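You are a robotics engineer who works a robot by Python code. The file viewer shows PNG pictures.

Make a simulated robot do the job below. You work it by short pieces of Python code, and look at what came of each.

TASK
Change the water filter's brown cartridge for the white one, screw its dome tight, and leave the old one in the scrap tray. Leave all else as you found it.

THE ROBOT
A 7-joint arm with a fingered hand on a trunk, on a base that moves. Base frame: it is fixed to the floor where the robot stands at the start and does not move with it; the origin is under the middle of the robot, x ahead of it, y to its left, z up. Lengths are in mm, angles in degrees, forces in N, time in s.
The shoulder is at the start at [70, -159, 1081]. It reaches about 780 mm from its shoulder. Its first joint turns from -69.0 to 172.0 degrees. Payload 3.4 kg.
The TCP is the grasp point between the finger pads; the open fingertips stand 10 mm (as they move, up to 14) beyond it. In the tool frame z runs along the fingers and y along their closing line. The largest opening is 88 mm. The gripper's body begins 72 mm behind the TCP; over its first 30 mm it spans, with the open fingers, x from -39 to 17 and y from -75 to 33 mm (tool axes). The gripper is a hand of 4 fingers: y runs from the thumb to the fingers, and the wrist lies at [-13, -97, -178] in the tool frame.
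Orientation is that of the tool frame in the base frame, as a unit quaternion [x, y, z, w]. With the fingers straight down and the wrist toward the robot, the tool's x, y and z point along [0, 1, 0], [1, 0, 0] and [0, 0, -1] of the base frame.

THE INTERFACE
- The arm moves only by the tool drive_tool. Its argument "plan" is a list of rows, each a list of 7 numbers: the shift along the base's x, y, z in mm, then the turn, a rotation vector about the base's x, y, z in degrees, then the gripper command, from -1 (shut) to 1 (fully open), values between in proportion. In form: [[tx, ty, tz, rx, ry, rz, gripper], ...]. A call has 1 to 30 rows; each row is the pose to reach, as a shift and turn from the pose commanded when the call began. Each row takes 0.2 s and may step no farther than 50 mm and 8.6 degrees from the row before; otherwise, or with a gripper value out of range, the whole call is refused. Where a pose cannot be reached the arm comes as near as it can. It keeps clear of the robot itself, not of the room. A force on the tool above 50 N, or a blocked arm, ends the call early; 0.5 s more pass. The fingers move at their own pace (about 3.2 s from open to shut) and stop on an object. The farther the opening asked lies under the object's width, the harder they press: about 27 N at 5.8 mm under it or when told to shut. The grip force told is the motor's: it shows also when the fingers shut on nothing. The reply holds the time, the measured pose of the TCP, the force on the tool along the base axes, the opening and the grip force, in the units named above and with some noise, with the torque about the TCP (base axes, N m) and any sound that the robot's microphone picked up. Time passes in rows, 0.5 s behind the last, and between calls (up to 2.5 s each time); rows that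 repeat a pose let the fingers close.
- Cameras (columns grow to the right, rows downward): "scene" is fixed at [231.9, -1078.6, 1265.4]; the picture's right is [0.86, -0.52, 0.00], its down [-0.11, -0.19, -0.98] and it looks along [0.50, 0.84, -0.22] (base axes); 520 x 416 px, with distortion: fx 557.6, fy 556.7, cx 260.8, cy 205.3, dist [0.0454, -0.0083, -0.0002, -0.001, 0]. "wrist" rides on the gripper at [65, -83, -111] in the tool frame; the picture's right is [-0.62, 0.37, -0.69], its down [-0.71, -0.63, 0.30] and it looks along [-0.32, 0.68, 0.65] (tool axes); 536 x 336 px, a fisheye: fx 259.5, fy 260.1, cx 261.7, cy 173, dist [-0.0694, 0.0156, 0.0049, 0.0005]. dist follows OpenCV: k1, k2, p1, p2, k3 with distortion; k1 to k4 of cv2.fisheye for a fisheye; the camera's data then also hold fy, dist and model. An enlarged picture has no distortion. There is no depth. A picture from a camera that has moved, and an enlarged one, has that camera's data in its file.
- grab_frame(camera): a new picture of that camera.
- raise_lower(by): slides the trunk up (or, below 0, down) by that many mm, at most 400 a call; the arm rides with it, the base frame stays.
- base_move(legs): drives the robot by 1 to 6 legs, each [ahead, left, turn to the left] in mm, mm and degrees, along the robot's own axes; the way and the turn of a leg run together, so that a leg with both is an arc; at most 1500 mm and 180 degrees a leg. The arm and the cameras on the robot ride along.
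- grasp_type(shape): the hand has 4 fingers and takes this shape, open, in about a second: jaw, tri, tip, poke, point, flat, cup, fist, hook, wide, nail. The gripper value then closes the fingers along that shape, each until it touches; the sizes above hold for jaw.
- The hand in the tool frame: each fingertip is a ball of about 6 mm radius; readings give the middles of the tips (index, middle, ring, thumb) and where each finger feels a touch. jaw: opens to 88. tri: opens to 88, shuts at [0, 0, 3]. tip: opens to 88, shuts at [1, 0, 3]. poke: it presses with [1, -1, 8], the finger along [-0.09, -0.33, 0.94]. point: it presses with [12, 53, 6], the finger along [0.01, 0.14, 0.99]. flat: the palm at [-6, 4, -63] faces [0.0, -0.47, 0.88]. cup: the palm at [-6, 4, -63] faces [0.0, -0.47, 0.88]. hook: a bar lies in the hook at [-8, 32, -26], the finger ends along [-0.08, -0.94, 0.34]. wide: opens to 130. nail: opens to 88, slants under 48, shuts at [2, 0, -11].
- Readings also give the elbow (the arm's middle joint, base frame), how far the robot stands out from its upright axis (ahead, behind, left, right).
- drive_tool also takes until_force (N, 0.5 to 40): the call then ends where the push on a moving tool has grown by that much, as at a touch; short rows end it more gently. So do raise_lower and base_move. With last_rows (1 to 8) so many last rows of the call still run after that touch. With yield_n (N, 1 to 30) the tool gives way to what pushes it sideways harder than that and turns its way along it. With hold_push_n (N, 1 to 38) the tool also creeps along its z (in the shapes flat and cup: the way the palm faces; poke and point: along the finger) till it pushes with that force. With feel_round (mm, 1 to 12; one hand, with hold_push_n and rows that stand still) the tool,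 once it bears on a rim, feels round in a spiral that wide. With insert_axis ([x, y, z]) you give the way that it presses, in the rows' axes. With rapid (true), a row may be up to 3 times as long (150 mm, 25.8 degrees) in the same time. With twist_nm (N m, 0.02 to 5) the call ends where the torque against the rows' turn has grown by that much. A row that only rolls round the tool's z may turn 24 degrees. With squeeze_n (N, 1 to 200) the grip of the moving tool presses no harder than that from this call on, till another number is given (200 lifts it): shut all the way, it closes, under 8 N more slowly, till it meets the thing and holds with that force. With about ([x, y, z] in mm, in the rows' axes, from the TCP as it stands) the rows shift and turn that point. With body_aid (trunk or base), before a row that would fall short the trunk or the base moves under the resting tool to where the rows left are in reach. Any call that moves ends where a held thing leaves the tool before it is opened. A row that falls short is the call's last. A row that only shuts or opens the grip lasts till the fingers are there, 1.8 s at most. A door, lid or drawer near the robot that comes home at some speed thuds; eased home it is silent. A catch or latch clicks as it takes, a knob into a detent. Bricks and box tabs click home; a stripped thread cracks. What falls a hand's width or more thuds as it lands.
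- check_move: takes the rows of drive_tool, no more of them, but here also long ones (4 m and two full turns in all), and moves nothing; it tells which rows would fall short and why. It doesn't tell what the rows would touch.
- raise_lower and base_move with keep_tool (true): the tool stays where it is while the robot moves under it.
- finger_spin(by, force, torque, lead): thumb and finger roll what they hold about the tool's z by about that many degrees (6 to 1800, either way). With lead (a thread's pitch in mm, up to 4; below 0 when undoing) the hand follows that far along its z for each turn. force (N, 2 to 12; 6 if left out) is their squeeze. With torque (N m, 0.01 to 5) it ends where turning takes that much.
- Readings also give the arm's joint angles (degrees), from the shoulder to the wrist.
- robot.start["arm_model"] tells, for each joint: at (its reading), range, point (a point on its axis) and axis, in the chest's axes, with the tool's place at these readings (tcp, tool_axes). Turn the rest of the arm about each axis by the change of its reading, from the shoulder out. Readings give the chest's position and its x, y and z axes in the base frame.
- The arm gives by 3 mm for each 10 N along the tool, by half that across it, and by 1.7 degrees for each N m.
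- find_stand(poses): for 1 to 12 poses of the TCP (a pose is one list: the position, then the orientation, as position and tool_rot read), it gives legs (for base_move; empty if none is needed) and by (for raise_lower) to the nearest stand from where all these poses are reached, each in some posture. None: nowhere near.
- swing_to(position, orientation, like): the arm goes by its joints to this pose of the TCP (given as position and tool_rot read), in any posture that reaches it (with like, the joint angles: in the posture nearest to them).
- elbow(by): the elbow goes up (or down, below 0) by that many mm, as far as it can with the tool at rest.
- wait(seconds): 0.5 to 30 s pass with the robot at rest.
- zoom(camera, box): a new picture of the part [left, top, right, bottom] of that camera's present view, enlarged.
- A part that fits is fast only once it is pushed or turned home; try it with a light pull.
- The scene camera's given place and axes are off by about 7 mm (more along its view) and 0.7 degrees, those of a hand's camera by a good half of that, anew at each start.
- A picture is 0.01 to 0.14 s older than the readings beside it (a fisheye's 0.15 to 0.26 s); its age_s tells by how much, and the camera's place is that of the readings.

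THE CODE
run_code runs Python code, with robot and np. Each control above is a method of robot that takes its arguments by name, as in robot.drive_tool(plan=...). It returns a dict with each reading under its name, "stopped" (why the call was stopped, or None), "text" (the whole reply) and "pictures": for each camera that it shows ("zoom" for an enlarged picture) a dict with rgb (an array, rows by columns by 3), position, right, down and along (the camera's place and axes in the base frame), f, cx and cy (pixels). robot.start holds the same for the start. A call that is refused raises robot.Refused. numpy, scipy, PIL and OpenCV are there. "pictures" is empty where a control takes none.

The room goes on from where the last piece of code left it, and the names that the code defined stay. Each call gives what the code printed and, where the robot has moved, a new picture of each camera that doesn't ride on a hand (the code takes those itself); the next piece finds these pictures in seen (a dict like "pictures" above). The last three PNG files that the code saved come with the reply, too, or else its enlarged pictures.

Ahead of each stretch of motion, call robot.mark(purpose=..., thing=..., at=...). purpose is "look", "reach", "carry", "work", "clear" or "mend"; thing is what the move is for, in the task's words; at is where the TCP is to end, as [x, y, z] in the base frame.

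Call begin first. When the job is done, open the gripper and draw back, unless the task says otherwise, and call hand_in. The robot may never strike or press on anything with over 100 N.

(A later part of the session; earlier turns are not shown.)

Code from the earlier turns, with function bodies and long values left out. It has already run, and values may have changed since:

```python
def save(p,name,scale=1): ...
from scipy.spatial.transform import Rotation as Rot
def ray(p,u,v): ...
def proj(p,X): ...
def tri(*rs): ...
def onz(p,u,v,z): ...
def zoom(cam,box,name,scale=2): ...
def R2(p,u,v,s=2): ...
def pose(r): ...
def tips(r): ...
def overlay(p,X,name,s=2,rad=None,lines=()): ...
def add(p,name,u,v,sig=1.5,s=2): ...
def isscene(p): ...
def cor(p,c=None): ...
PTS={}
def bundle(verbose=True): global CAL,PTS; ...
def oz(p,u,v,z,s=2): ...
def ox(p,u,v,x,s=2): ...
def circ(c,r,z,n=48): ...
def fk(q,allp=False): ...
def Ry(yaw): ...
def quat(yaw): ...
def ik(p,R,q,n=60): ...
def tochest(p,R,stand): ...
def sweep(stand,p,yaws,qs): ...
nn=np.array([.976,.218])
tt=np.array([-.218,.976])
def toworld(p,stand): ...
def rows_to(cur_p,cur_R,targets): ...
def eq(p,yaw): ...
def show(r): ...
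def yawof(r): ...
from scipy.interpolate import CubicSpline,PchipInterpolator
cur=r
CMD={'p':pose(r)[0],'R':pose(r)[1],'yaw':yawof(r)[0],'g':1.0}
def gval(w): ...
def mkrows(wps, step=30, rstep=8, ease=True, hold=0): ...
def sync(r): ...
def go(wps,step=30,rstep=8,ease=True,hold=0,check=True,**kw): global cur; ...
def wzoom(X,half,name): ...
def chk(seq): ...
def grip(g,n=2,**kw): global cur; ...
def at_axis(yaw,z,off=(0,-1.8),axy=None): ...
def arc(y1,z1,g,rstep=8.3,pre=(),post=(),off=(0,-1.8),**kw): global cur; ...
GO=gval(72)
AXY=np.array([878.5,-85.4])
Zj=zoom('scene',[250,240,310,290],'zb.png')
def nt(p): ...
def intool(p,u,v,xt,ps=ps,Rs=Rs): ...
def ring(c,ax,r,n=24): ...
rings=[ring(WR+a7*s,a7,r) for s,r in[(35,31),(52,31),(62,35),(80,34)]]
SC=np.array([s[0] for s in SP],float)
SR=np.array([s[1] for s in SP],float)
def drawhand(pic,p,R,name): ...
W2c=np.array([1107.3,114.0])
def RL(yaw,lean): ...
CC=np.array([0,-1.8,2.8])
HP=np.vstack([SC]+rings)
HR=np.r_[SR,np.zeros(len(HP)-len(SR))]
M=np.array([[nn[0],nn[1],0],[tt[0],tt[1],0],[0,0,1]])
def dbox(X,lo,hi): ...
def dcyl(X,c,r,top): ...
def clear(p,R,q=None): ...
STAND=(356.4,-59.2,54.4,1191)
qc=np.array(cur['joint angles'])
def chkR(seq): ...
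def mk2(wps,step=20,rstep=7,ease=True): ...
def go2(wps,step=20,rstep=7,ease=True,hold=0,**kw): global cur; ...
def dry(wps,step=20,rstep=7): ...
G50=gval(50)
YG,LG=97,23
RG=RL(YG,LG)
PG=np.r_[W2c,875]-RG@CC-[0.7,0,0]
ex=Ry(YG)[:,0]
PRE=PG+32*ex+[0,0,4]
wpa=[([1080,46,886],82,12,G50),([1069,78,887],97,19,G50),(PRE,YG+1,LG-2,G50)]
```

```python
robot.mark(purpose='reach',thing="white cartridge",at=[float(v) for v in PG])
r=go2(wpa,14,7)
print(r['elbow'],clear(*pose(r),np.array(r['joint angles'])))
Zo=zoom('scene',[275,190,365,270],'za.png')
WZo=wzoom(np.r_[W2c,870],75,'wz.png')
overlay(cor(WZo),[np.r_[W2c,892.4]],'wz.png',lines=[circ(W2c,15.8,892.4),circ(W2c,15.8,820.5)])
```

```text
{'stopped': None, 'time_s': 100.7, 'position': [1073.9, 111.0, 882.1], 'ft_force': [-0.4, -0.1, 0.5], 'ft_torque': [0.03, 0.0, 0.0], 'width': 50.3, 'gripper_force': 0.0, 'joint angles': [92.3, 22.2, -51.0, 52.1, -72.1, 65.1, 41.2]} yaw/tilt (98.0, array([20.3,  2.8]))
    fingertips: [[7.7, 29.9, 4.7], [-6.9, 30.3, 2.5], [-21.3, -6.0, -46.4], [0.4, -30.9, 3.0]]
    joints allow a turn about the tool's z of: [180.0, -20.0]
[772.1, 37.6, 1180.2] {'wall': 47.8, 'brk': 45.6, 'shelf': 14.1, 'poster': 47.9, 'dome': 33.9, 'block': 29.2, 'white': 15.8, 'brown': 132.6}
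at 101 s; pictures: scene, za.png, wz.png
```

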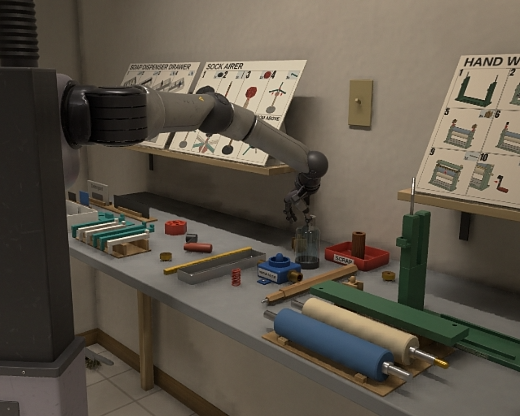

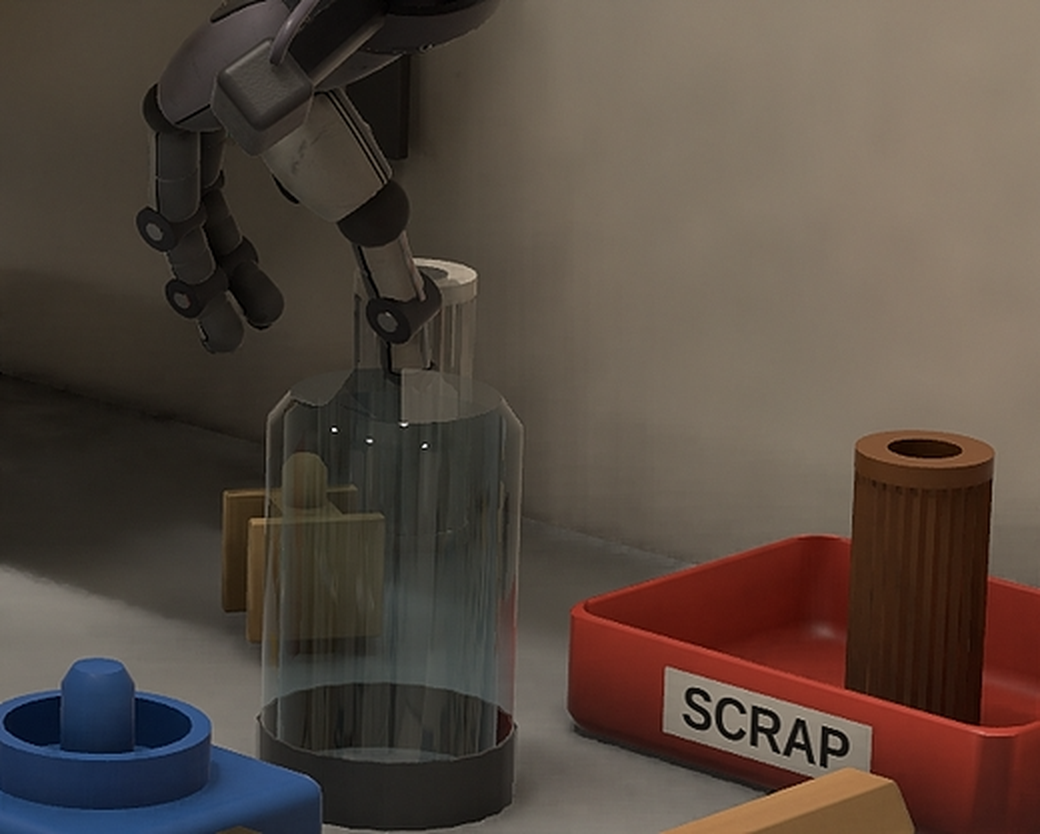

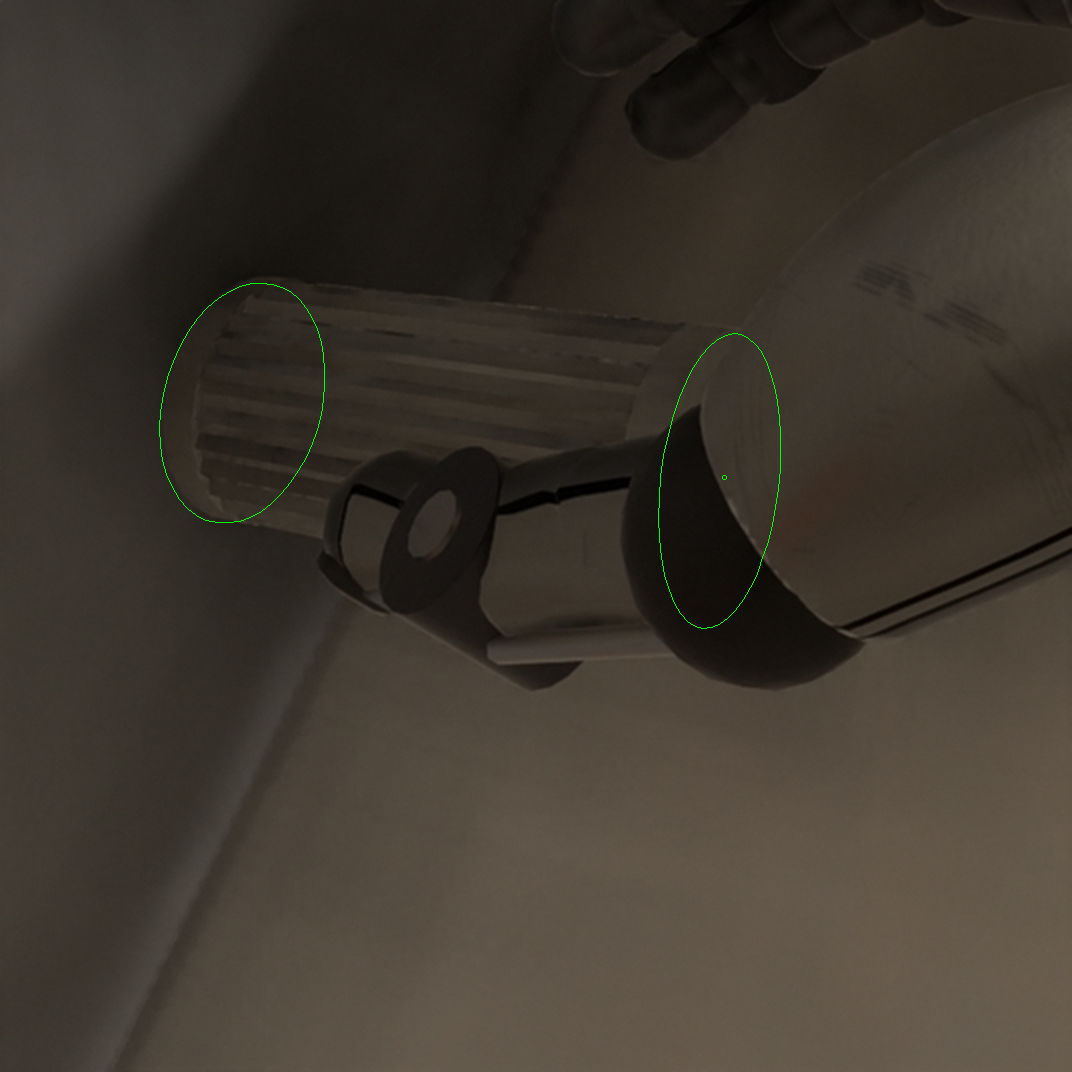

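```python
W2c=np.array([1107.3,114.6]);PG=PG+[0,0.9,-0.3]
r=go2([(PG,YG,LG,gval(45))],12,7)
print(clear(*pose(r),np.array(r['joint angles'])),tips(r))
Zo=zoom('scene',[275,190,365,270],'za.png')
WZo=wzoom(np.r_[W2c,870],75,'wz.png')
def bright(p,g=0.6):
    q=dict(p);q['rgb']=(255*(np.asarray(p['rgb'])/255.)**g).astype(np.uint8);return q
overlay(cor(bright(WZo)),[np.r_[W2c,892.4]],'wz.png',lines=[circ(W2c,15.8,892.4),circ(W2c,15.8,820.5)])
```

```text
{'stopped': None, 'time_s': 102.2, 'position': [1106.3, 115.5, 878.4], 'ft_force': [-0.8, 0.4, -0.7], 'ft_torque': [0.0, 0.03, 0.01], 'width': 44.5, 'gripper_force': 0.1, 'joint angles': [84.7, 29.1, -50.4, 33.4, -72.5, 61.8, 50.3]} yaw/tilt (97.0, array([22. ,  2.8]))
    fingertips: [[7.4, 27.7, 2.5], [-7.8, 29.2, 3.1], [-21.3, -6.0, -46.4], [-0.5, -28.8, 2.7]]
    joints allow a turn about the tool's z of: [160.0, 0.0]
{'wall': 15.9, 'brk': 20.1, 'shelf': 18.7, 'poster': 52.5, 'dome': 33.8, 'block': 53.7, 'white': 6.0, 'brown': 114.9} [[1097.09  142.28  873.28]
 [1111.05  145.51  878.61]
 [1108.72  109.66  929.42]
 [1111.32   87.11  876.05]]
at 102 s; pictures: scene, za.png, wz.png
```

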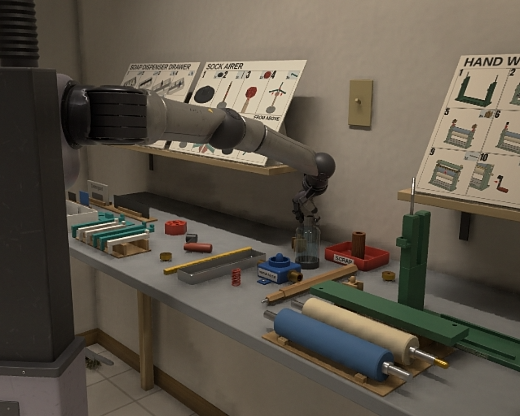

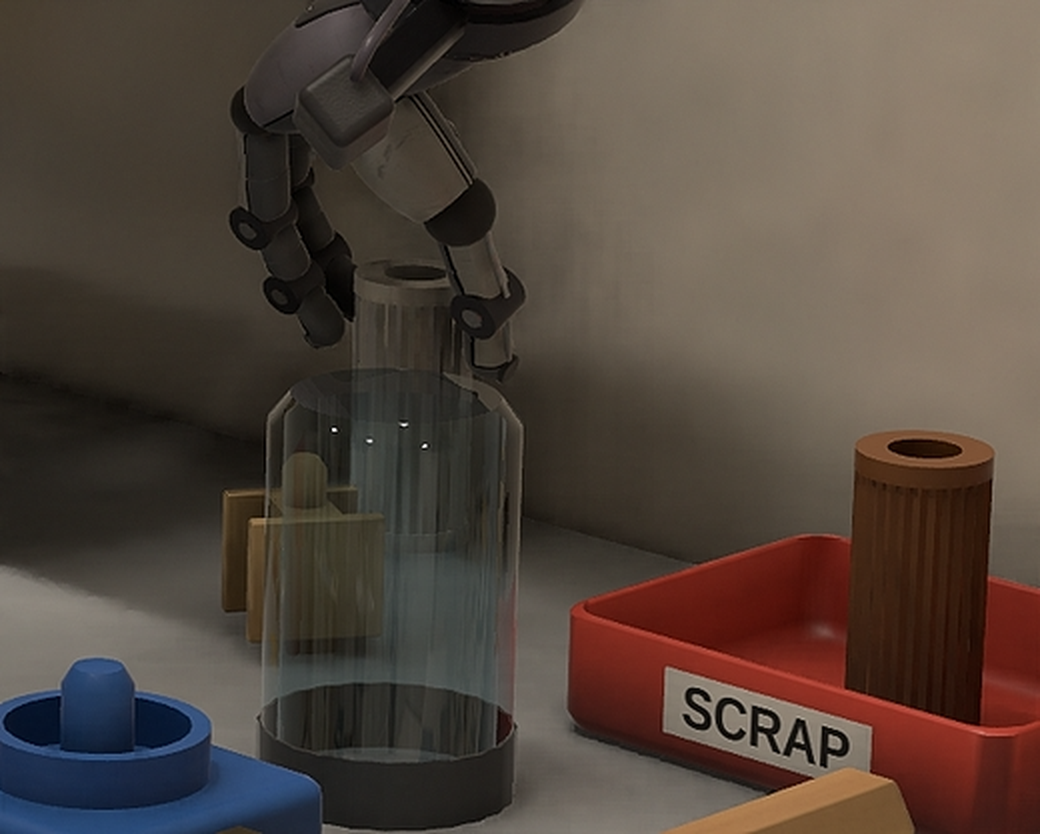

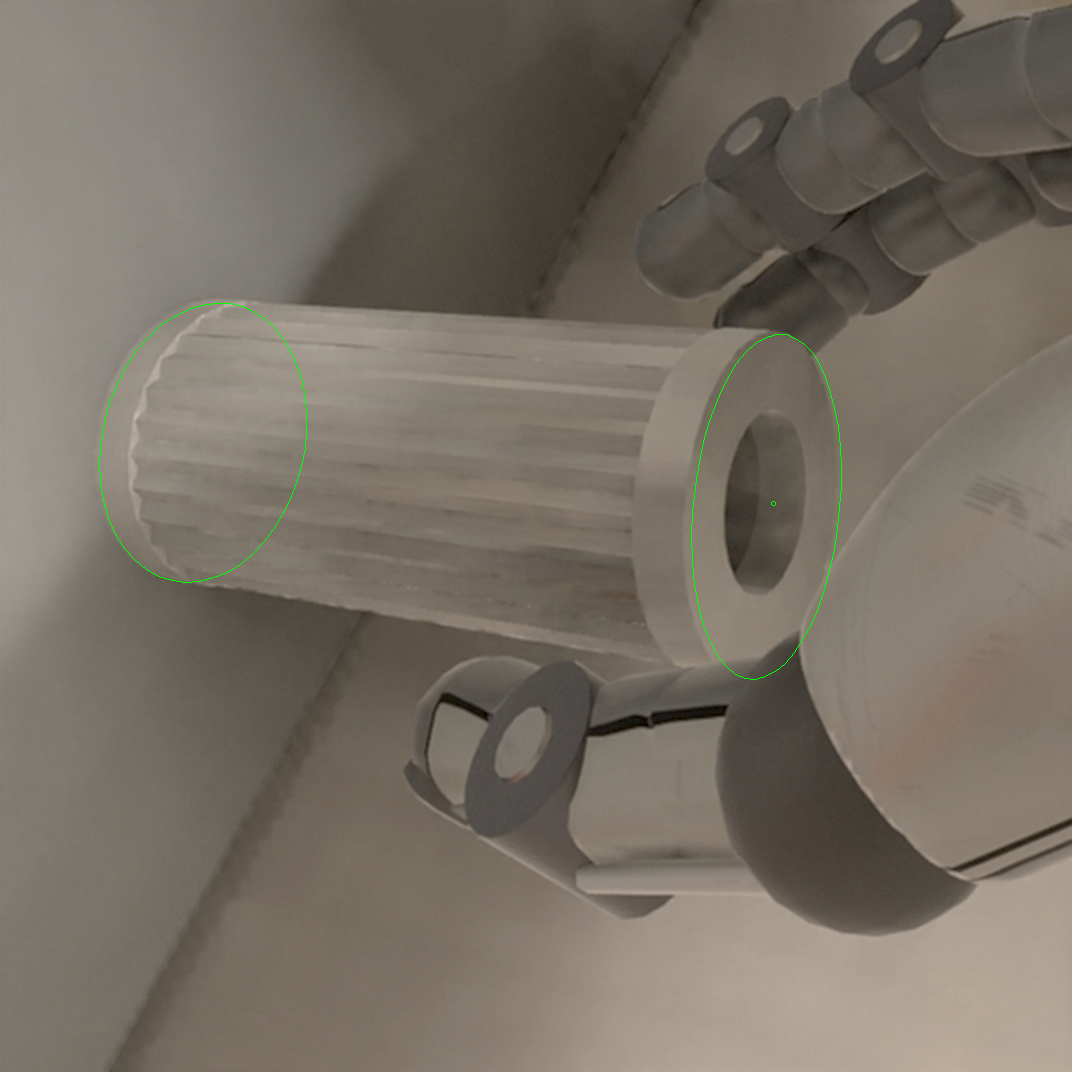

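```python
r=grip(-1,3,squeeze_n=20)
Zo=zoom('scene',[275,190,365,270],'za.png')
WZp=wzoom(np.r_[W2c,870],75,'wz.png')
overlay(cor(bright(WZp)),[np.r_[W2c,892.4]],'wz.png',lines=[circ(W2c,15.8,892.4),circ(W2c,15.8,820.5)])
YI=75
PI=np.r_[AXY,875+66]-RL(YI,LG)@CC   # cartridge's foot about 11 mm over the spigot
wpc=[(PG+[-6,-14,14],YG,LG,-1),([1080,55,945],YG-2,LG,-1),([1040,12,988],YG-6,LG,-1),([965,-42,996],YG-14,LG,-1),([895,-78,975],YI,LG,-1),(PI,YI,LG,-1)]
rows,poses=mk2(wpc,20,7);q=np.array(cur['joint angles'])
for p,R in poses:
    q,e=ik(*tochest(p,R,STAND),q,16);c=clear(p,R,q);foot=p+R@CC-[0,0,54.5];X=circ(foot,16,foot[2])
    print(p.round(),{k:c[k] for k in('wall','shelf','dome','block')},'foot-dome',dcyl(X,np.array([981.3,-48.6]),30,915).min().round(),'foot-block',dcyl(X,PTS['peg'][:2],24,870).min().round())
print(robot.check_move(plan=rows)['text'].split('\n')[0])
o,d=R2(cor(Zj),510,232);s=((AXY-o[:2])@d[:2])/(d[:2]@d[:2]);print('spigot top',o+s*d)
o,d=R2(cor(Zj),509.5,324);s=((AXY-o[:2])@d[:2])/(d[:2]@d[:2]);print('neck top',o+s*d,'mm/px',s/Zj['f']/2)
```

```text
{'stopped': None, 'time_s': 104.5, 'position': [1106.4, 115.6, 878.4], 'ft_force': [-0.4, -1.1, 0.1], 'ft_torque': [-0.01, -0.01, 0.0], 'width': 22.7, 'gripper_force': 14.2, 'joint angles': [84.7, 29.1, -50.4, 33.3, -72.4, 61.8, 50.3]} yaw/tilt (97.0, array([22. ,  2.8]))
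    mean force: [-0.03, 0.03, 0.09]
    fingertips: [[6.8, 15.4, 3.4], [-8.3, 14.4, 3.0], [-21.3, -5.9, -52.2], [0.3, -21.3, 2.5]]
    touch: [[7.2, 13.1, 4.4], [-6.0, 11.9, 3.0], -, [1.8, -16.9, 2.4]]
    joints allow a turn about the tool's z of: [160.0, 0.0]
[1102.  110.  884.] {'wall': 21.0, 'shelf': 19.4, 'dome': 34.1, 'block': 50.7} foot-dome 153.0 foot-block 55.0
[1097.   97.  897.] {'wall': 28.9, 'shelf': 24.4, 'dome': 41.1, 'block': 50.2} foot-dome 140.0 foot-block 43.0
[1093.   85.  911.] {'wall': 35.8, 'shelf': 24.2, 'dome': 53.2, 'block': 52.4} foot-dome 128.0 foot-block 34.0
[1088.   73.  925.] {'wall': 42.5, 'shelf': 20.7, 'dome': 67.2, 'block': 59.6} foot-dome 116.0 foot-block 25.0
[1083.   61.  939.] {'wall': 50.0, 'shelf': 16.4, 'dome': 81.0, 'block': 65.7} foot-dome 103.0 foot-block 21.0
[1076.   49.  952.] {'wall': 59.2, 'shelf': 20.4, 'dome': 87.1, 'block': 72.8} foot-dome 90.0 foot-block 26.0
[1067.   38.  965.] {'wall': 69.7, 'shelf': 21.5, 'dome': 82.5, 'block': 83.0} foot-dome 76.0 foot-block 38.0
[1057.   28.  977.] {'wall': 81.7, 'shelf': 20.4, 'dome': 78.4, 'block': 94.3} foot-dome 62.0 foot-block 50.0
[1045.   17.  986.] {'wall': 95.7, 'shelf': 26.4, 'dome': 74.8, 'block': 103.5} foot-dome 47.0 foot-block 59.0
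[1031.    4.  990.] {'wall': 111.6, 'shelf': 35.3, 'dome': 69.9, 'block': 107.2} foot-dome 32.0 foot-block 63.0
[1016.   -8.  992.] {'wall': 128.2, 'shelf': 43.7, 'dome': 68.3, 'block': 110.1} foot-dome 22.0 foot-block 69.0
[1001.  -19.  994.] {'wall': 145.1, 'shelf': 51.4, 'dome': 69.8, 'block': 114.5} foot-dome 22.0 foot-block 76.0
[985. -29. 995.] {'wall': 162.3, 'shelf': 58.4, 'dome': 70.1, 'block': 120.7} foot-dome 23.0 foot-block 86.0
[969. -40. 996.] {'wall': 179.8, 'shelf': 65.2, 'dome': 69.2, 'block': 128.5} foot-dome 24.0 foot-block 98.0
[953. -49. 995.] {'wall': 197.3, 'shelf': 72.7, 'dome': 68.5, 'block': 136.9} foot-dome 23.0 foot-block 110.0
[936. -58. 992.] {'wall': 214.8, 'shelf': 82.4, 'dome': 67.1, 'block': 144.8} foot-dome 20.0 foot-block 123.0
[920. -67. 987.] {'wall': 232.1, 'shelf': 93.6, 'dome': 66.8, 'block': 152.0} foot-dome 24.0 foot-block 135.0
[904. -74. 980.] {'wall': 248.4, 'shelf': 105.8, 'dome': 66.1, 'block': 158.9} foot-dome 37.0 foot-block 148.0
[890. -80. 969.] {'wall': 263.2, 'shelf': 117.5, 'dome': 64.8, 'block': 163.1} foot-dome 51.0 foot-block 157.0
[881. -83. 953.] {'wall': 272.1, 'shelf': 127.3, 'dome': 60.1, 'block': 161.0} foot-dome 60.0 foot-block 162.0
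[878. -83. 944.] {'wall': 275.5, 'shelf': 132.0, 'dome': 58.5, 'block': 159.5} foot-dome 63.0 foot-block 163.0
every row is in reach
spigot top [878.7  -85.53 876.33]
neck top [878.84 -85.63 863.42] mm/px 0.13473102774774687
at 105 s; pictures: scene, za.png, wz.png
```

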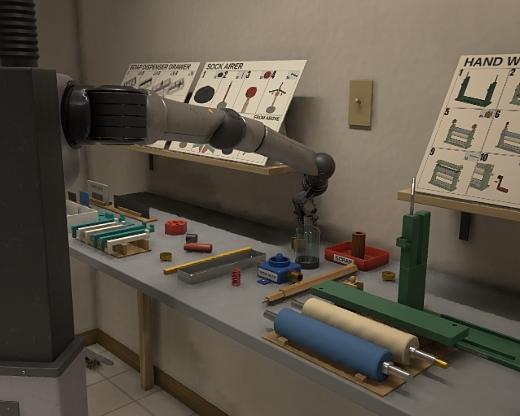

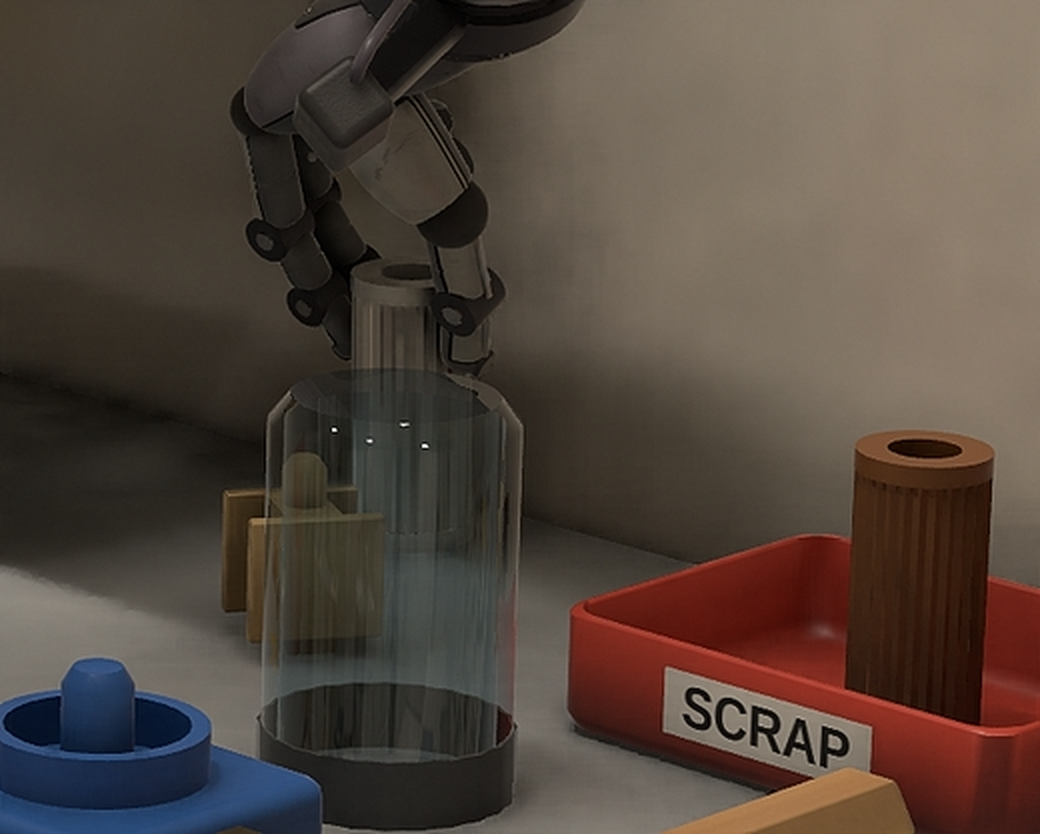

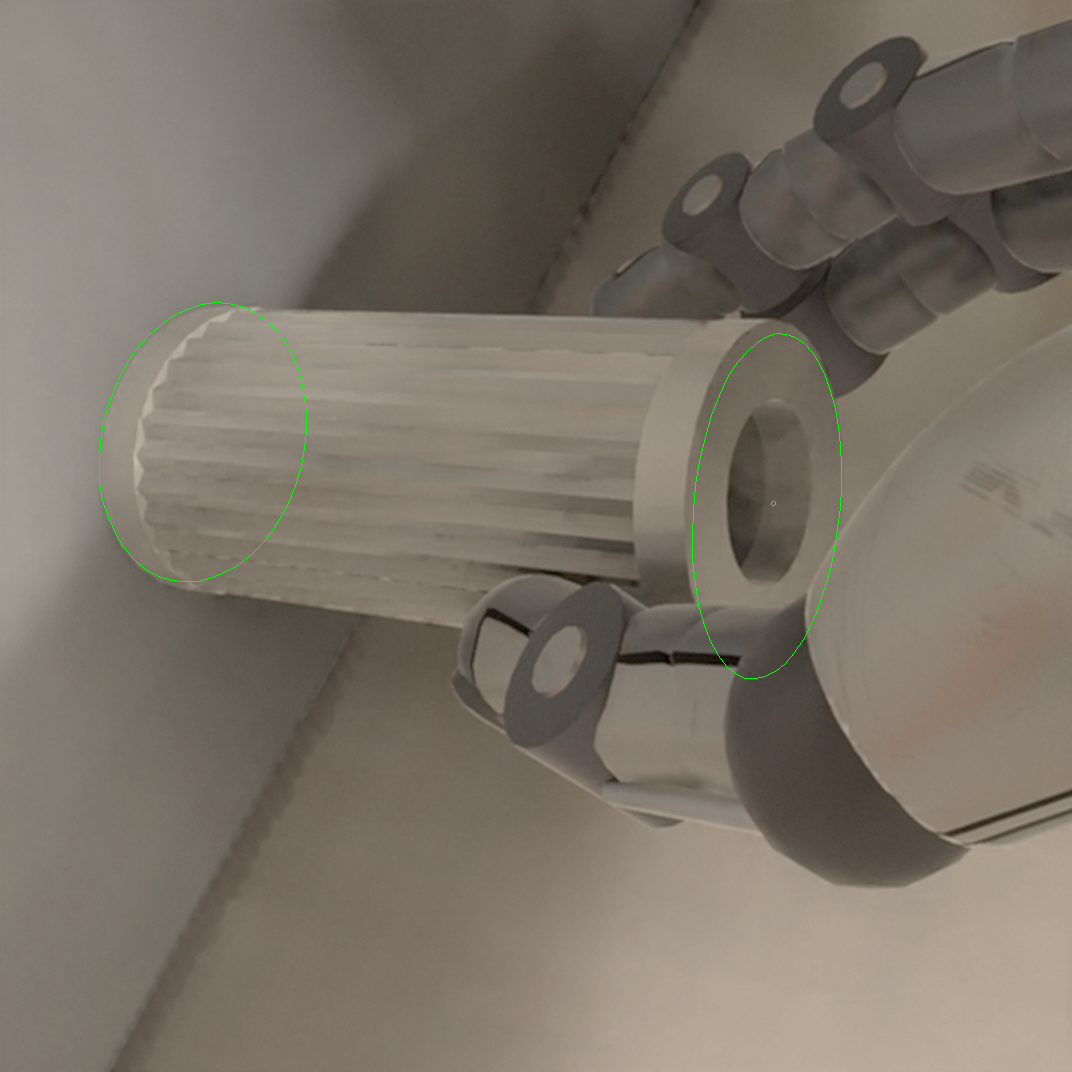

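```python
robot.mark(purpose='carry',thing="white cartridge",at=[float(PI[0]),float(PI[1]),910.0])
wpc[-1]=(PI-[0,0,3],YI,LG,-1)
r=go2(wpc,20,7)
Zq=zoom('scene',[240,200,320,285],'za.png')
WZq=wzoom(np.r_[AXY,905],85,'wz.png')
AXc=np.array([878.75,-85.7])
L=[circ(AXc,15.8,883.2),circ(AXc,15.8,955),circ(AXc,24.3,863.4),circ(AXc,20.2,863.4),circ(AXc,5.3,876.3)]
overlay(cor(Zq),[],'za.png',lines=L);overlay(cor(bright(WZq,.8)),[],'wz.png',lines=L)
```

```text
{'stopped': None, 'time_s': 110.1, 'position': [878.4, -84.3, 941.7], 'ft_force': [0.0, 0.0, -0.3], 'ft_torque': [-0.06, 0.02, 0.0], 'width': 23.2, 'gripper_force': 14.0, 'joint angles': [119.9, 13.9, -63.5, 130.5, -61.1, 78.5, 0.0]} yaw/tilt (74.8, array([21.4, -5.7]))
    fingertips: [[7.2, 17.3, 2.8], [-7.2, 14.4, 2.8], [-20.4, -2.8, -54.7], [0.3, -20.0, 2.2]]
    touch: [[6.6, 12.9, 2.5], [-6.0, 11.7, 2.2], -, [0.6, -17.1, 1.4]]
    joints allow a turn about the tool's z of: [60.0, -170.0]
at 110 s; pictures: scene, za.png, wz.png
```

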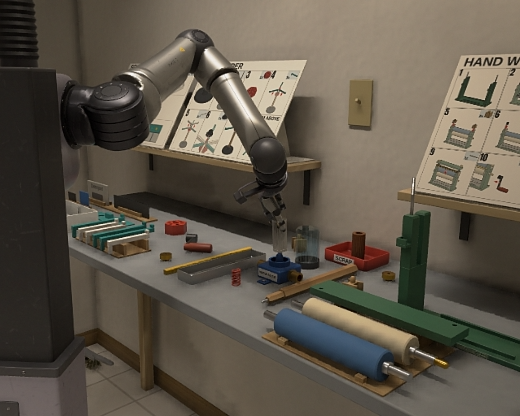

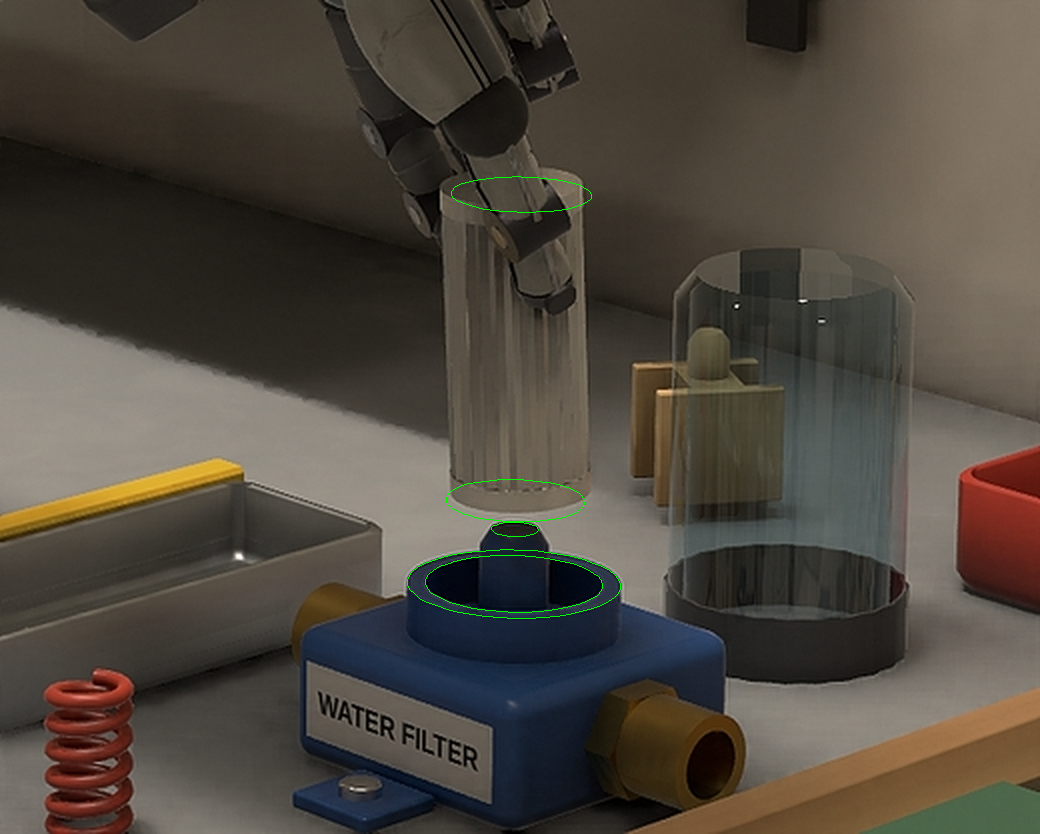

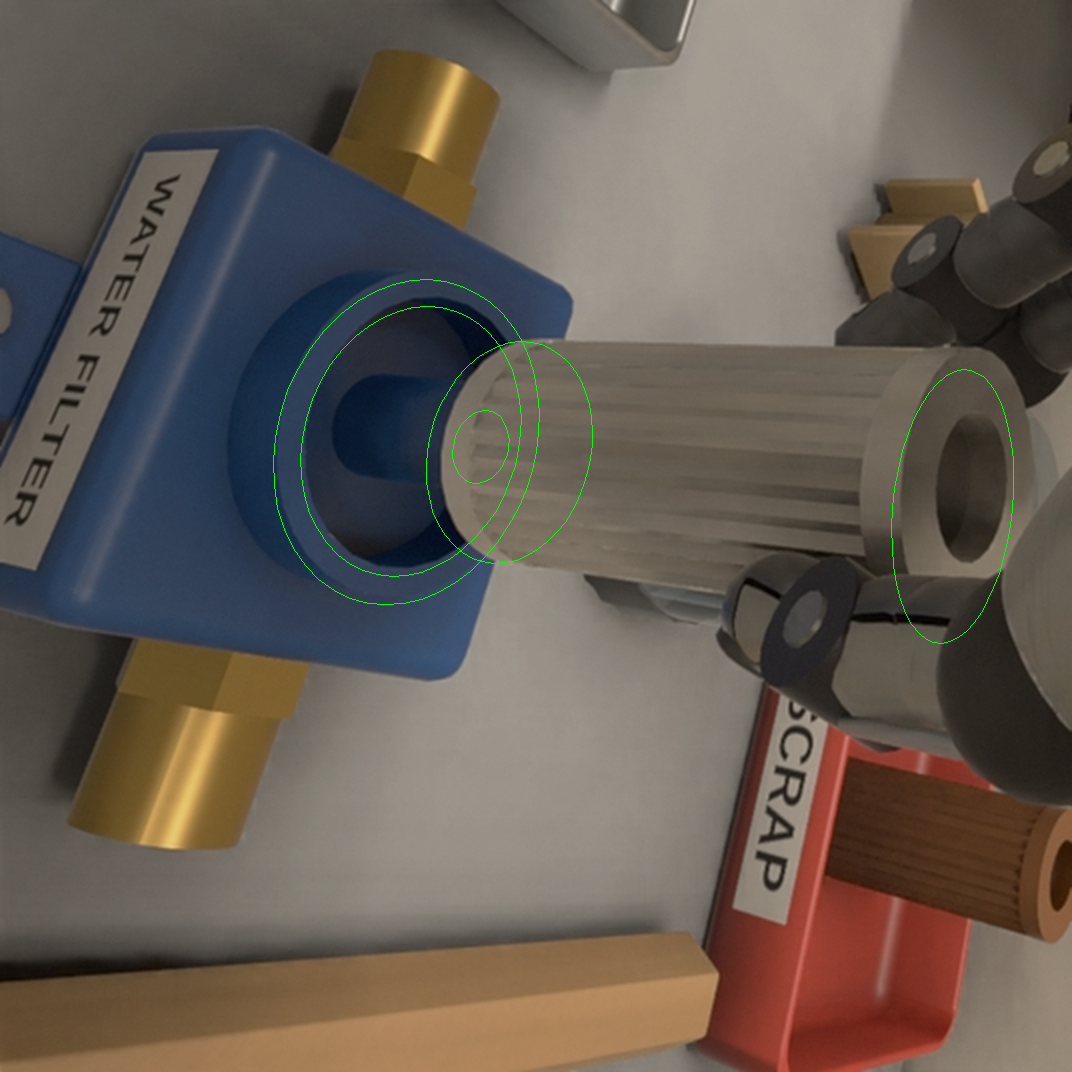

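```python
fc=(proj(cor(WZq),np.r_[AXc,883.2])[0]+.5)*2-.5
foot,e1=tri(R2(cor(Zq),520,491),R2(cor(WZq),fc[0]+13,fc[1]+8))
top,e2=tri(R2(cor(Zq),511,186),R2(cor(WZq),970,497))
print(foot,e1,top,e2,np.linalg.norm(top-foot))
ax=(top-foot)/np.linalg.norm(top-foot);rv=np.cross(ax,[0,0,1]);print(np.degrees(rv))
p,R=pose(cur)
Rc=Rot.from_rotvec(rv).as_matrix();shift=np.r_[AXc,foot[2]]-(p+Rc@(foot-p));print(shift)
```

```text
[879.5  -86.35 885.51] [np.float64(0.02535831967442749), np.float64(0.025358319674372062)] [875.93 -85.76 957.47] [np.float64(0.19351459367355903), np.float64(0.19351459367336996)] 72.05182044455968
[ 0.47  2.84 -0.  ]
[2.03 0.19 0.  ]
at 110 s; pictures: none, as the robot has not moved
```

```python
rvd=np.degrees(rv)
zs=[-2,-5,-8,-11,-15,-19,-23,-27,-30,-32,-33.5,-35,-36.5,-38,-39.5]
rows=[[float(shift[0]),float(shift[1]),z_,float(rvd[0]),float(rvd[1]),0,-1] for z_ in zs]
robot.mark(purpose='work',thing="white cartridge",at=[880.4,-84.1,908.6])
r=robot.drive_tool(plan=rows,until_force=6);cur=r;show(r)
CMD['R']=Rc@CMD['R'];CMD['p']=pose(r)[0]
Zr=zoom('scene',[240,200,320,285],'za.png')
WZr=wzoom(np.r_[AXY,890],85,'wz.png')
L=[circ(AXc,15.8,924.3)]
overlay(cor(Zr),[],'za.png',lines=L);overlay(cor(bright(WZr,.8)),[],'wz.png',lines=L)
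```

```text
{'stopped': "stopped in row 14: the force on the tool changed by as much as was asked; the commanded pose now lies on the row's line, as far along as the tool got", 'time_s': 113.5, 'position': [880.3, -84.1, 908.4], 'ft_force': [0.2, 0.4, 1.7], 'ft_torque': [0.06, -0.04, 0.0], 'width': 20.7, 'gripper_force': 20.1, 'joint angles': [116.1, 18.4, -58.9, 125.9, -60.0, 77.0, 0.1]} yaw/tilt (74.7, array([18.9, -5.3]))
    fingertips: [[7.8, 16.3, 3.0], [-7.2, 14.4, 2.8], [-20.4, -2.8, -54.7], [-1.0, -20.0, 2.1]]
    touch: [[7.6, 13.1, 2.8], [-5.8, 11.6, 2.6], -, [0.0, -16.3, 2.4]]
    joints allow a turn about the tool's z of: [290.0, -270.0]
    stopped in row 14: the force on the tool changed by as much as was asked; the commanded pose now lies on the row's line, as far along as the tool got
at 114 s; pictures: scene, za.png, wz.png
```

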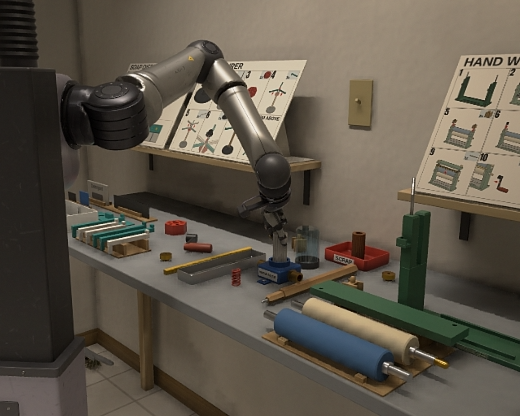

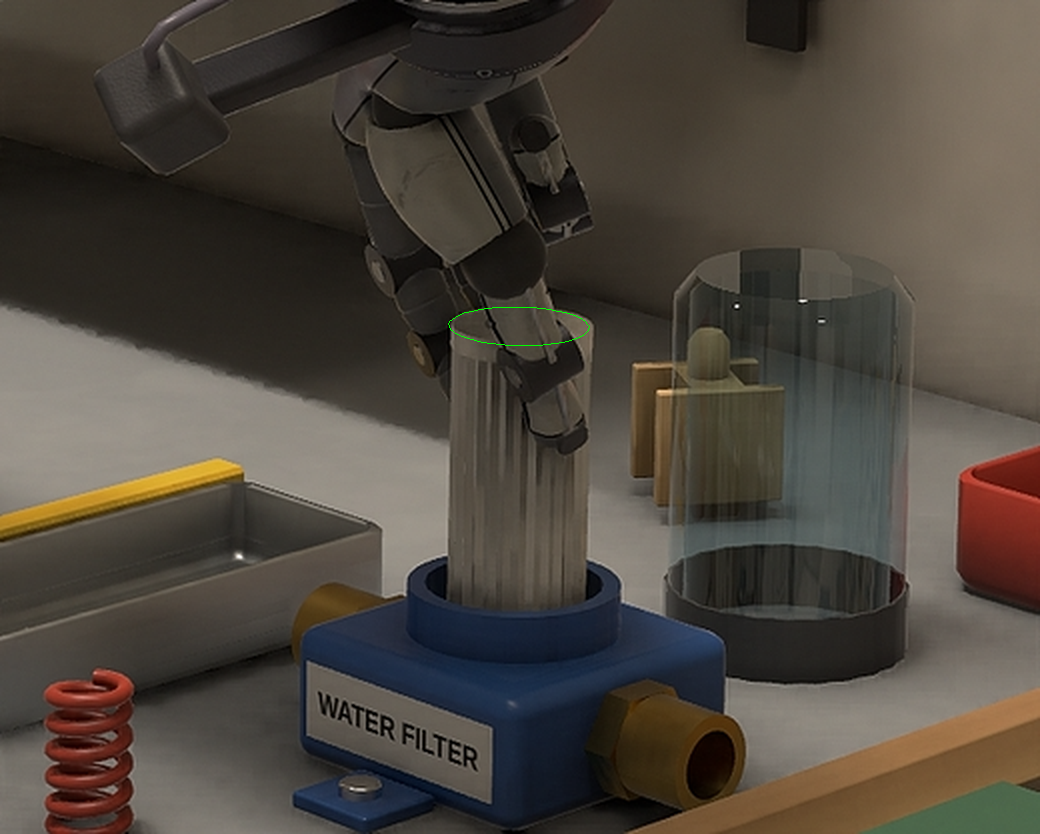

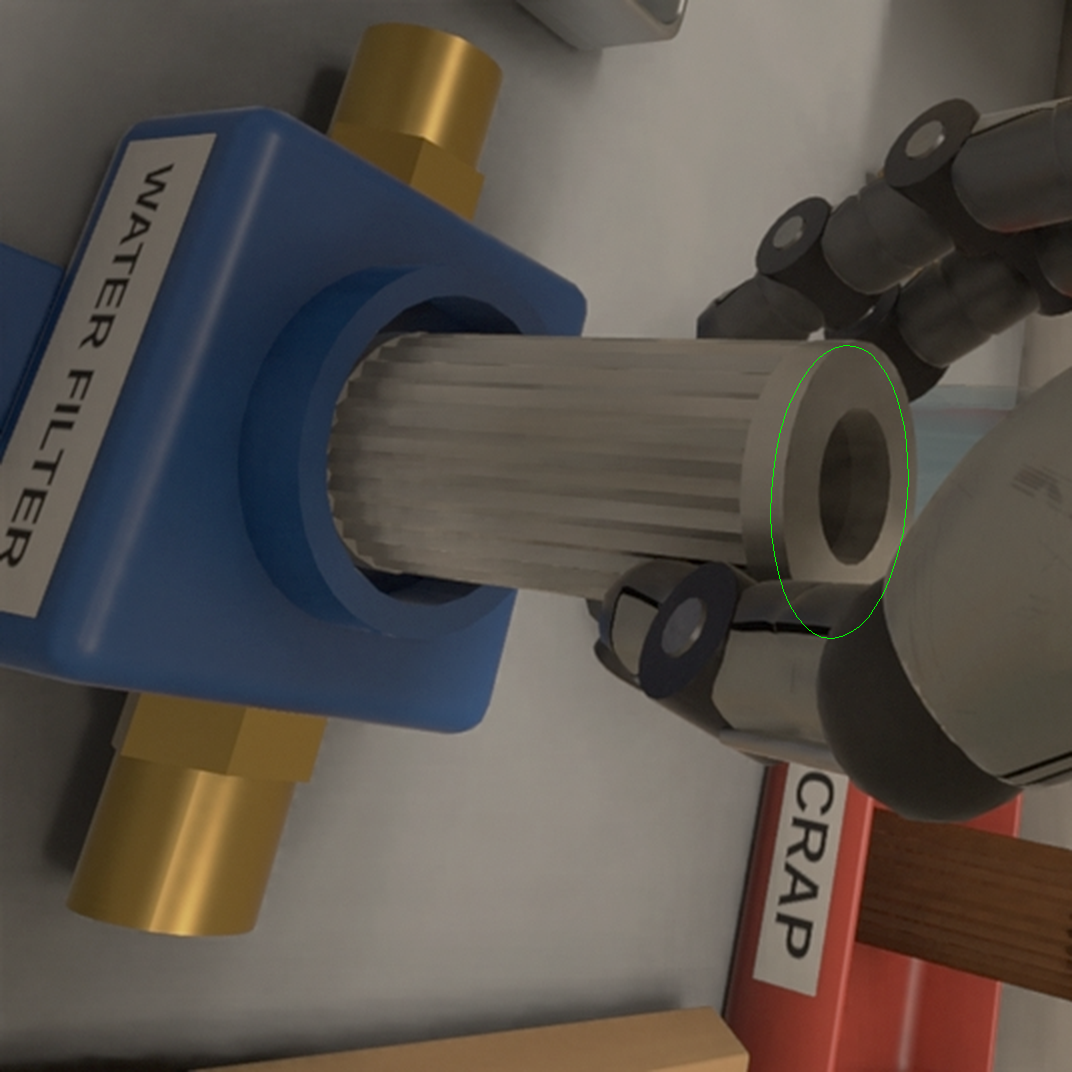

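```python
CMD['lean']=20;CMD['p']=np.array([880.3,-84.1,908.0])
DC=np.array([981.3,-48.8])
robot.mark(purpose='clear',thing="white cartridge",at=[880,-84,942])
r=grip(gval(50),2)
YD=100;PD=at_axis(YD,898.5,axy=DC)
robot.mark(purpose='reach',thing="water filter's dome",at=[float(v) for v in PD])
r=go2([([879,-84,938],76,16,gval(78)),([925,-68,952],88,7,gval(78)),([PD[0],PD[1],930],YD,0,gval(78))],16,6)
Zs=zoom('scene',[255,190,355,290],'za.png')
WZs=wzoom(np.r_[DC,875],80,'wz.png')
L=[circ(DC,29.5,820.5),circ(DC,29.5,836.5),circ(DC,23.3,914.7),circ(AXc,15.8,924.3)]
overlay(cor(Zs),[],'za.png',lines=L);overlay(cor(bright(WZs,.8)),[],'wz.png',lines=L[:3])
```

```text
{'stopped': None, 'time_s': 115.1, 'position': [880.4, -83.2, 908.7], 'ft_force': [-0.4, 0.4, 0.1], 'ft_torque': [-0.01, 0.03, 0.0], 'width': 49.3, 'gripper_force': 0.1, 'joint angles': [116.0, 18.3, -58.7, 125.9, -59.9, 76.9, 0.1]} yaw/tilt (74.8, array([18.9, -5.4]))
    mean force: [-0.21, 0.31, 0.75]
    fingertips: [[6.8, 30.9, 2.6], [-6.6, 31.6, 3.4], [-20.7, -6.1, -47.5], [-0.4, -31.9, 1.8]]
    joints allow a turn about the tool's z of: [290.0, -270.0]
{'stopped': None, 'time_s': 117.9, 'position': [979.7, -46.8, 930.0], 'ft_force': [0.7, -0.5, -0.7], 'ft_torque': [0.03, -0.04, 0.0], 'width': 77.9, 'gripper_force': 0.0, 'joint angles': [106.4, 29.7, -60.4, 73.0, -93.7, 89.1, 36.7]} yaw/tilt (99.9, array([-0.2,  0.1]))
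    fingertips: [[6.8, 45.6, 4.4], [-7.0, 44.7, 2.9], [-20.7, -6.1, -47.5], [0.1, -45.5, 2.3]]
    joints allow a turn about the tool's z of: [270.0, -250.0]
at 118 s; pictures: scene, za.png, wz.png
```

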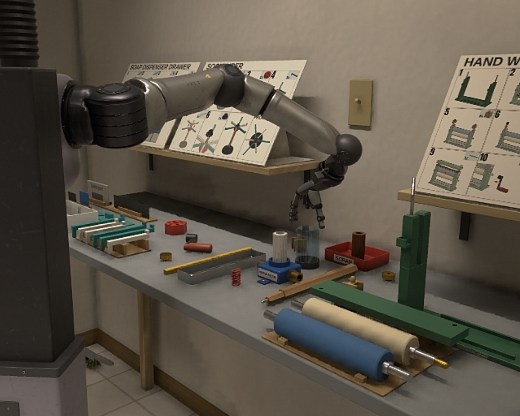

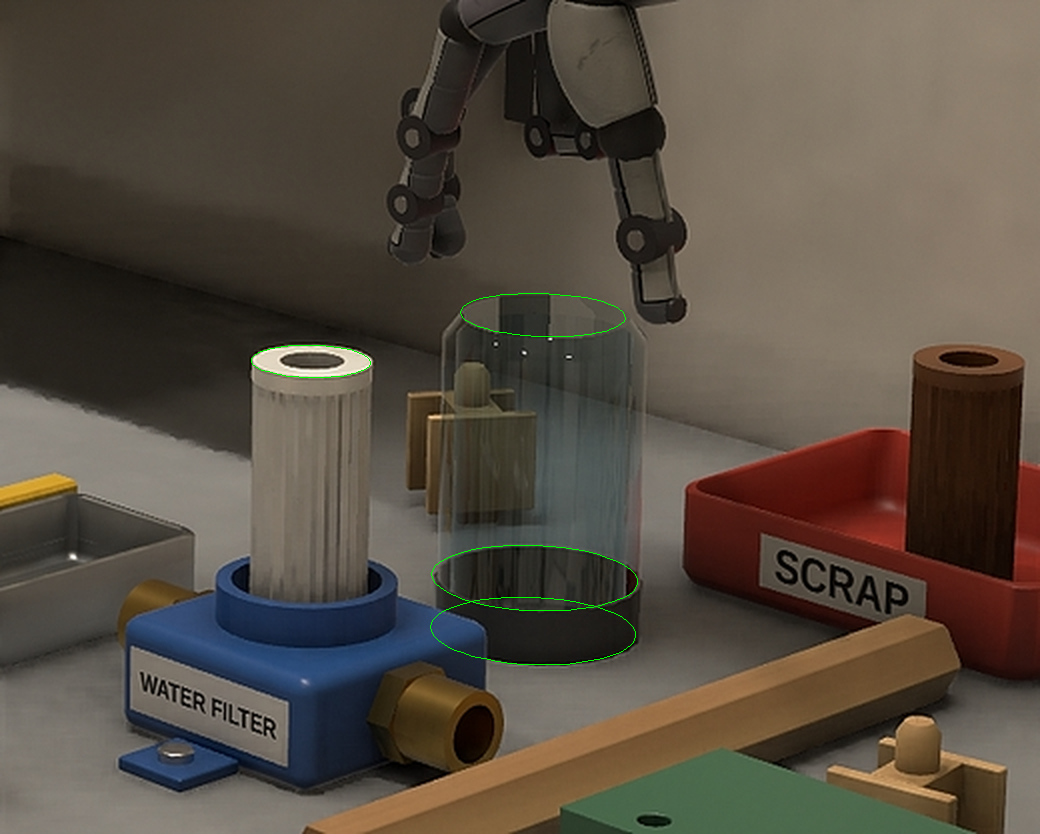

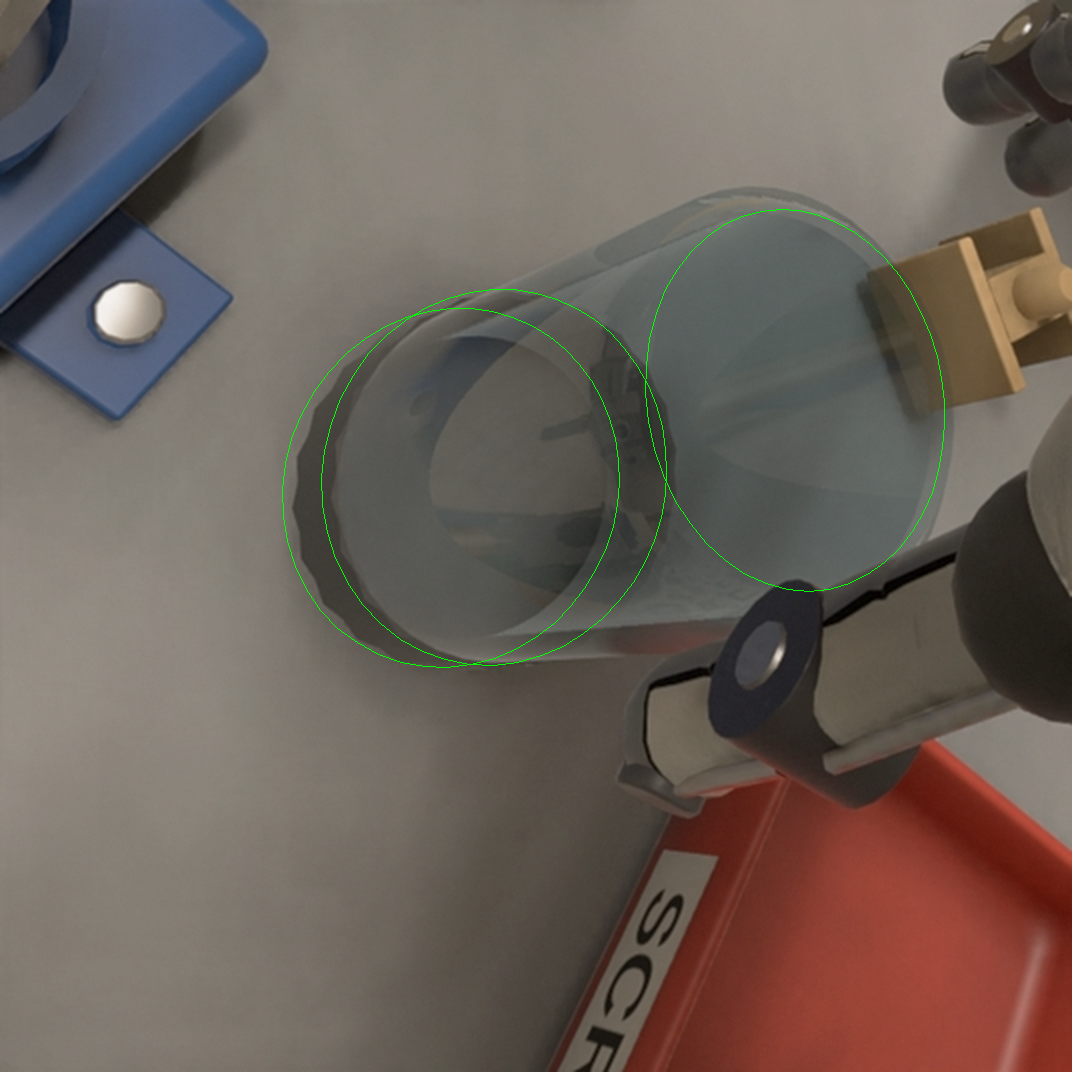

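```python
CMD['p']=np.array([980.1,-46.9,930.0]);DC=np.array([982.5,-47.9]);PD=at_axis(YD,898.5,axy=DC)
r=go2([(PD,YD,0,GO)],14,6)
r=grip(-1,2,squeeze_n=200)
okg=r['gripper_force']>20 and sum(t not in ('-',None) for t in r['touch'])>=3
print(okg,r['touch'])
if okg:
    AXY=np.array([878.6,-85.4]);YS=150;PS=at_axis(YS,950)
    robot.mark(purpose='carry',thing="water filter's dome",at=[float(PS[0]),float(PS[1]),937.5])
    r=go2([([PD[0]-1,PD[1]-1,945],YD+5,0,-1),([950,-60,1006],120,0,-1),([900,-77,1022],138,0,-1),([PS[0],PS[1],1006],146,0,-1),(PS,YS,0,-1)],20,7)
Zt=zoom('scene',[240,195,320,280],'za.png')
WZt=wzoom(np.r_[AXY,905],85,'wz.png')
zb=pose(r)[0][2]-78
L=[circ(AXc,29.3,zb),circ(AXc,29.3,zb+16),circ(AXc,23.3,zb+94.2),circ(AXc,24.3,863.4)]
overlay(cor(Zt),[],'za.png',lines=L);overlay(cor(bright(WZt,.8)),[],'wz.png',lines=L)
```

```text
{'stopped': None, 'time_s': 119.1, 'position': [982.1, -45.2, 898.7], 'ft_force': [0.3, -0.5, -0.1], 'ft_torque': [-0.01, -0.02, -0.03], 'width': 74.3, 'gripper_force': 0.1, 'joint angles': [101.8, 31.8, -56.4, 69.6, -92.0, 86.8, 36.3]} yaw/tilt (99.9, array([-0.2,  0.1]))
    fingertips: [[6.9, 42.3, 3.8], [-7.2, 42.4, 3.1], [-21.2, -6.2, -46.1], [0.3, -41.1, 3.0]]
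    joints allow a turn about the tool's z of: [270.0, -250.0]
{'stopped': None, 'time_s': 121.5, 'position': [982.3, -45.0, 898.4], 'ft_force': [-0.1, 0.5, 0.2], 'ft_torque': [-0.02, -0.01, 0.01], 'width': 52.2, 'gripper_force': 27.1, 'joint angles': [101.7, 31.8, -56.4, 69.6, -91.9, 86.7, 36.3]} yaw/tilt (99.9, array([-0.2,  0.1]))
    mean force: [0.12, 0.05, 0.02]
    fingertips: [[7.1, 28.1, 2.8], [-8.4, 25.6, 3.0], [-20.5, -5.9, -52.3], [0.1, -36.3, 2.5]]
    touch: [[6.4, 25.2, 2.7], [-7.2, 22.6, 3.0], -, [0.8, -32.2, 2.4]]
    joints allow a turn about the tool's z of: [270.0, -250.0]
True [[6.4, 25.2, 2.7], [-7.2, 22.6, 3.0], None, [0.8, -32.2, 2.4]]
{'stopped': None, 'time_s': 125.2, 'position': [877.5, -84.2, 948.8], 'ft_force': [0.7, -0.7, -1.0], 'ft_torque': [0.0, -0.03, 0.02], 'width': 52.2, 'gripper_force': 27.0, 'joint angles': [115.4, 22.0, -60.5, 89.1, -126.1, 91.3, -8.3]} yaw/tilt (149.7, array([-0.2,  0. ]))
    fingertips: [[7.1, 28.1, 2.8], [-8.4, 25.6, 3.0], [-21.9, -3.9, -55.4], [0.1, -36.3, 2.5]]
    touch: [[6.4, 25.2, 3.3], [-7.2, 23.1, 3.3], -, [0.4, -32.3, 2.6]]
    joints allow a turn about the tool's z of: [360.0, -190.0]
at 125 s; pictures: scene, za.png, wz.png
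```

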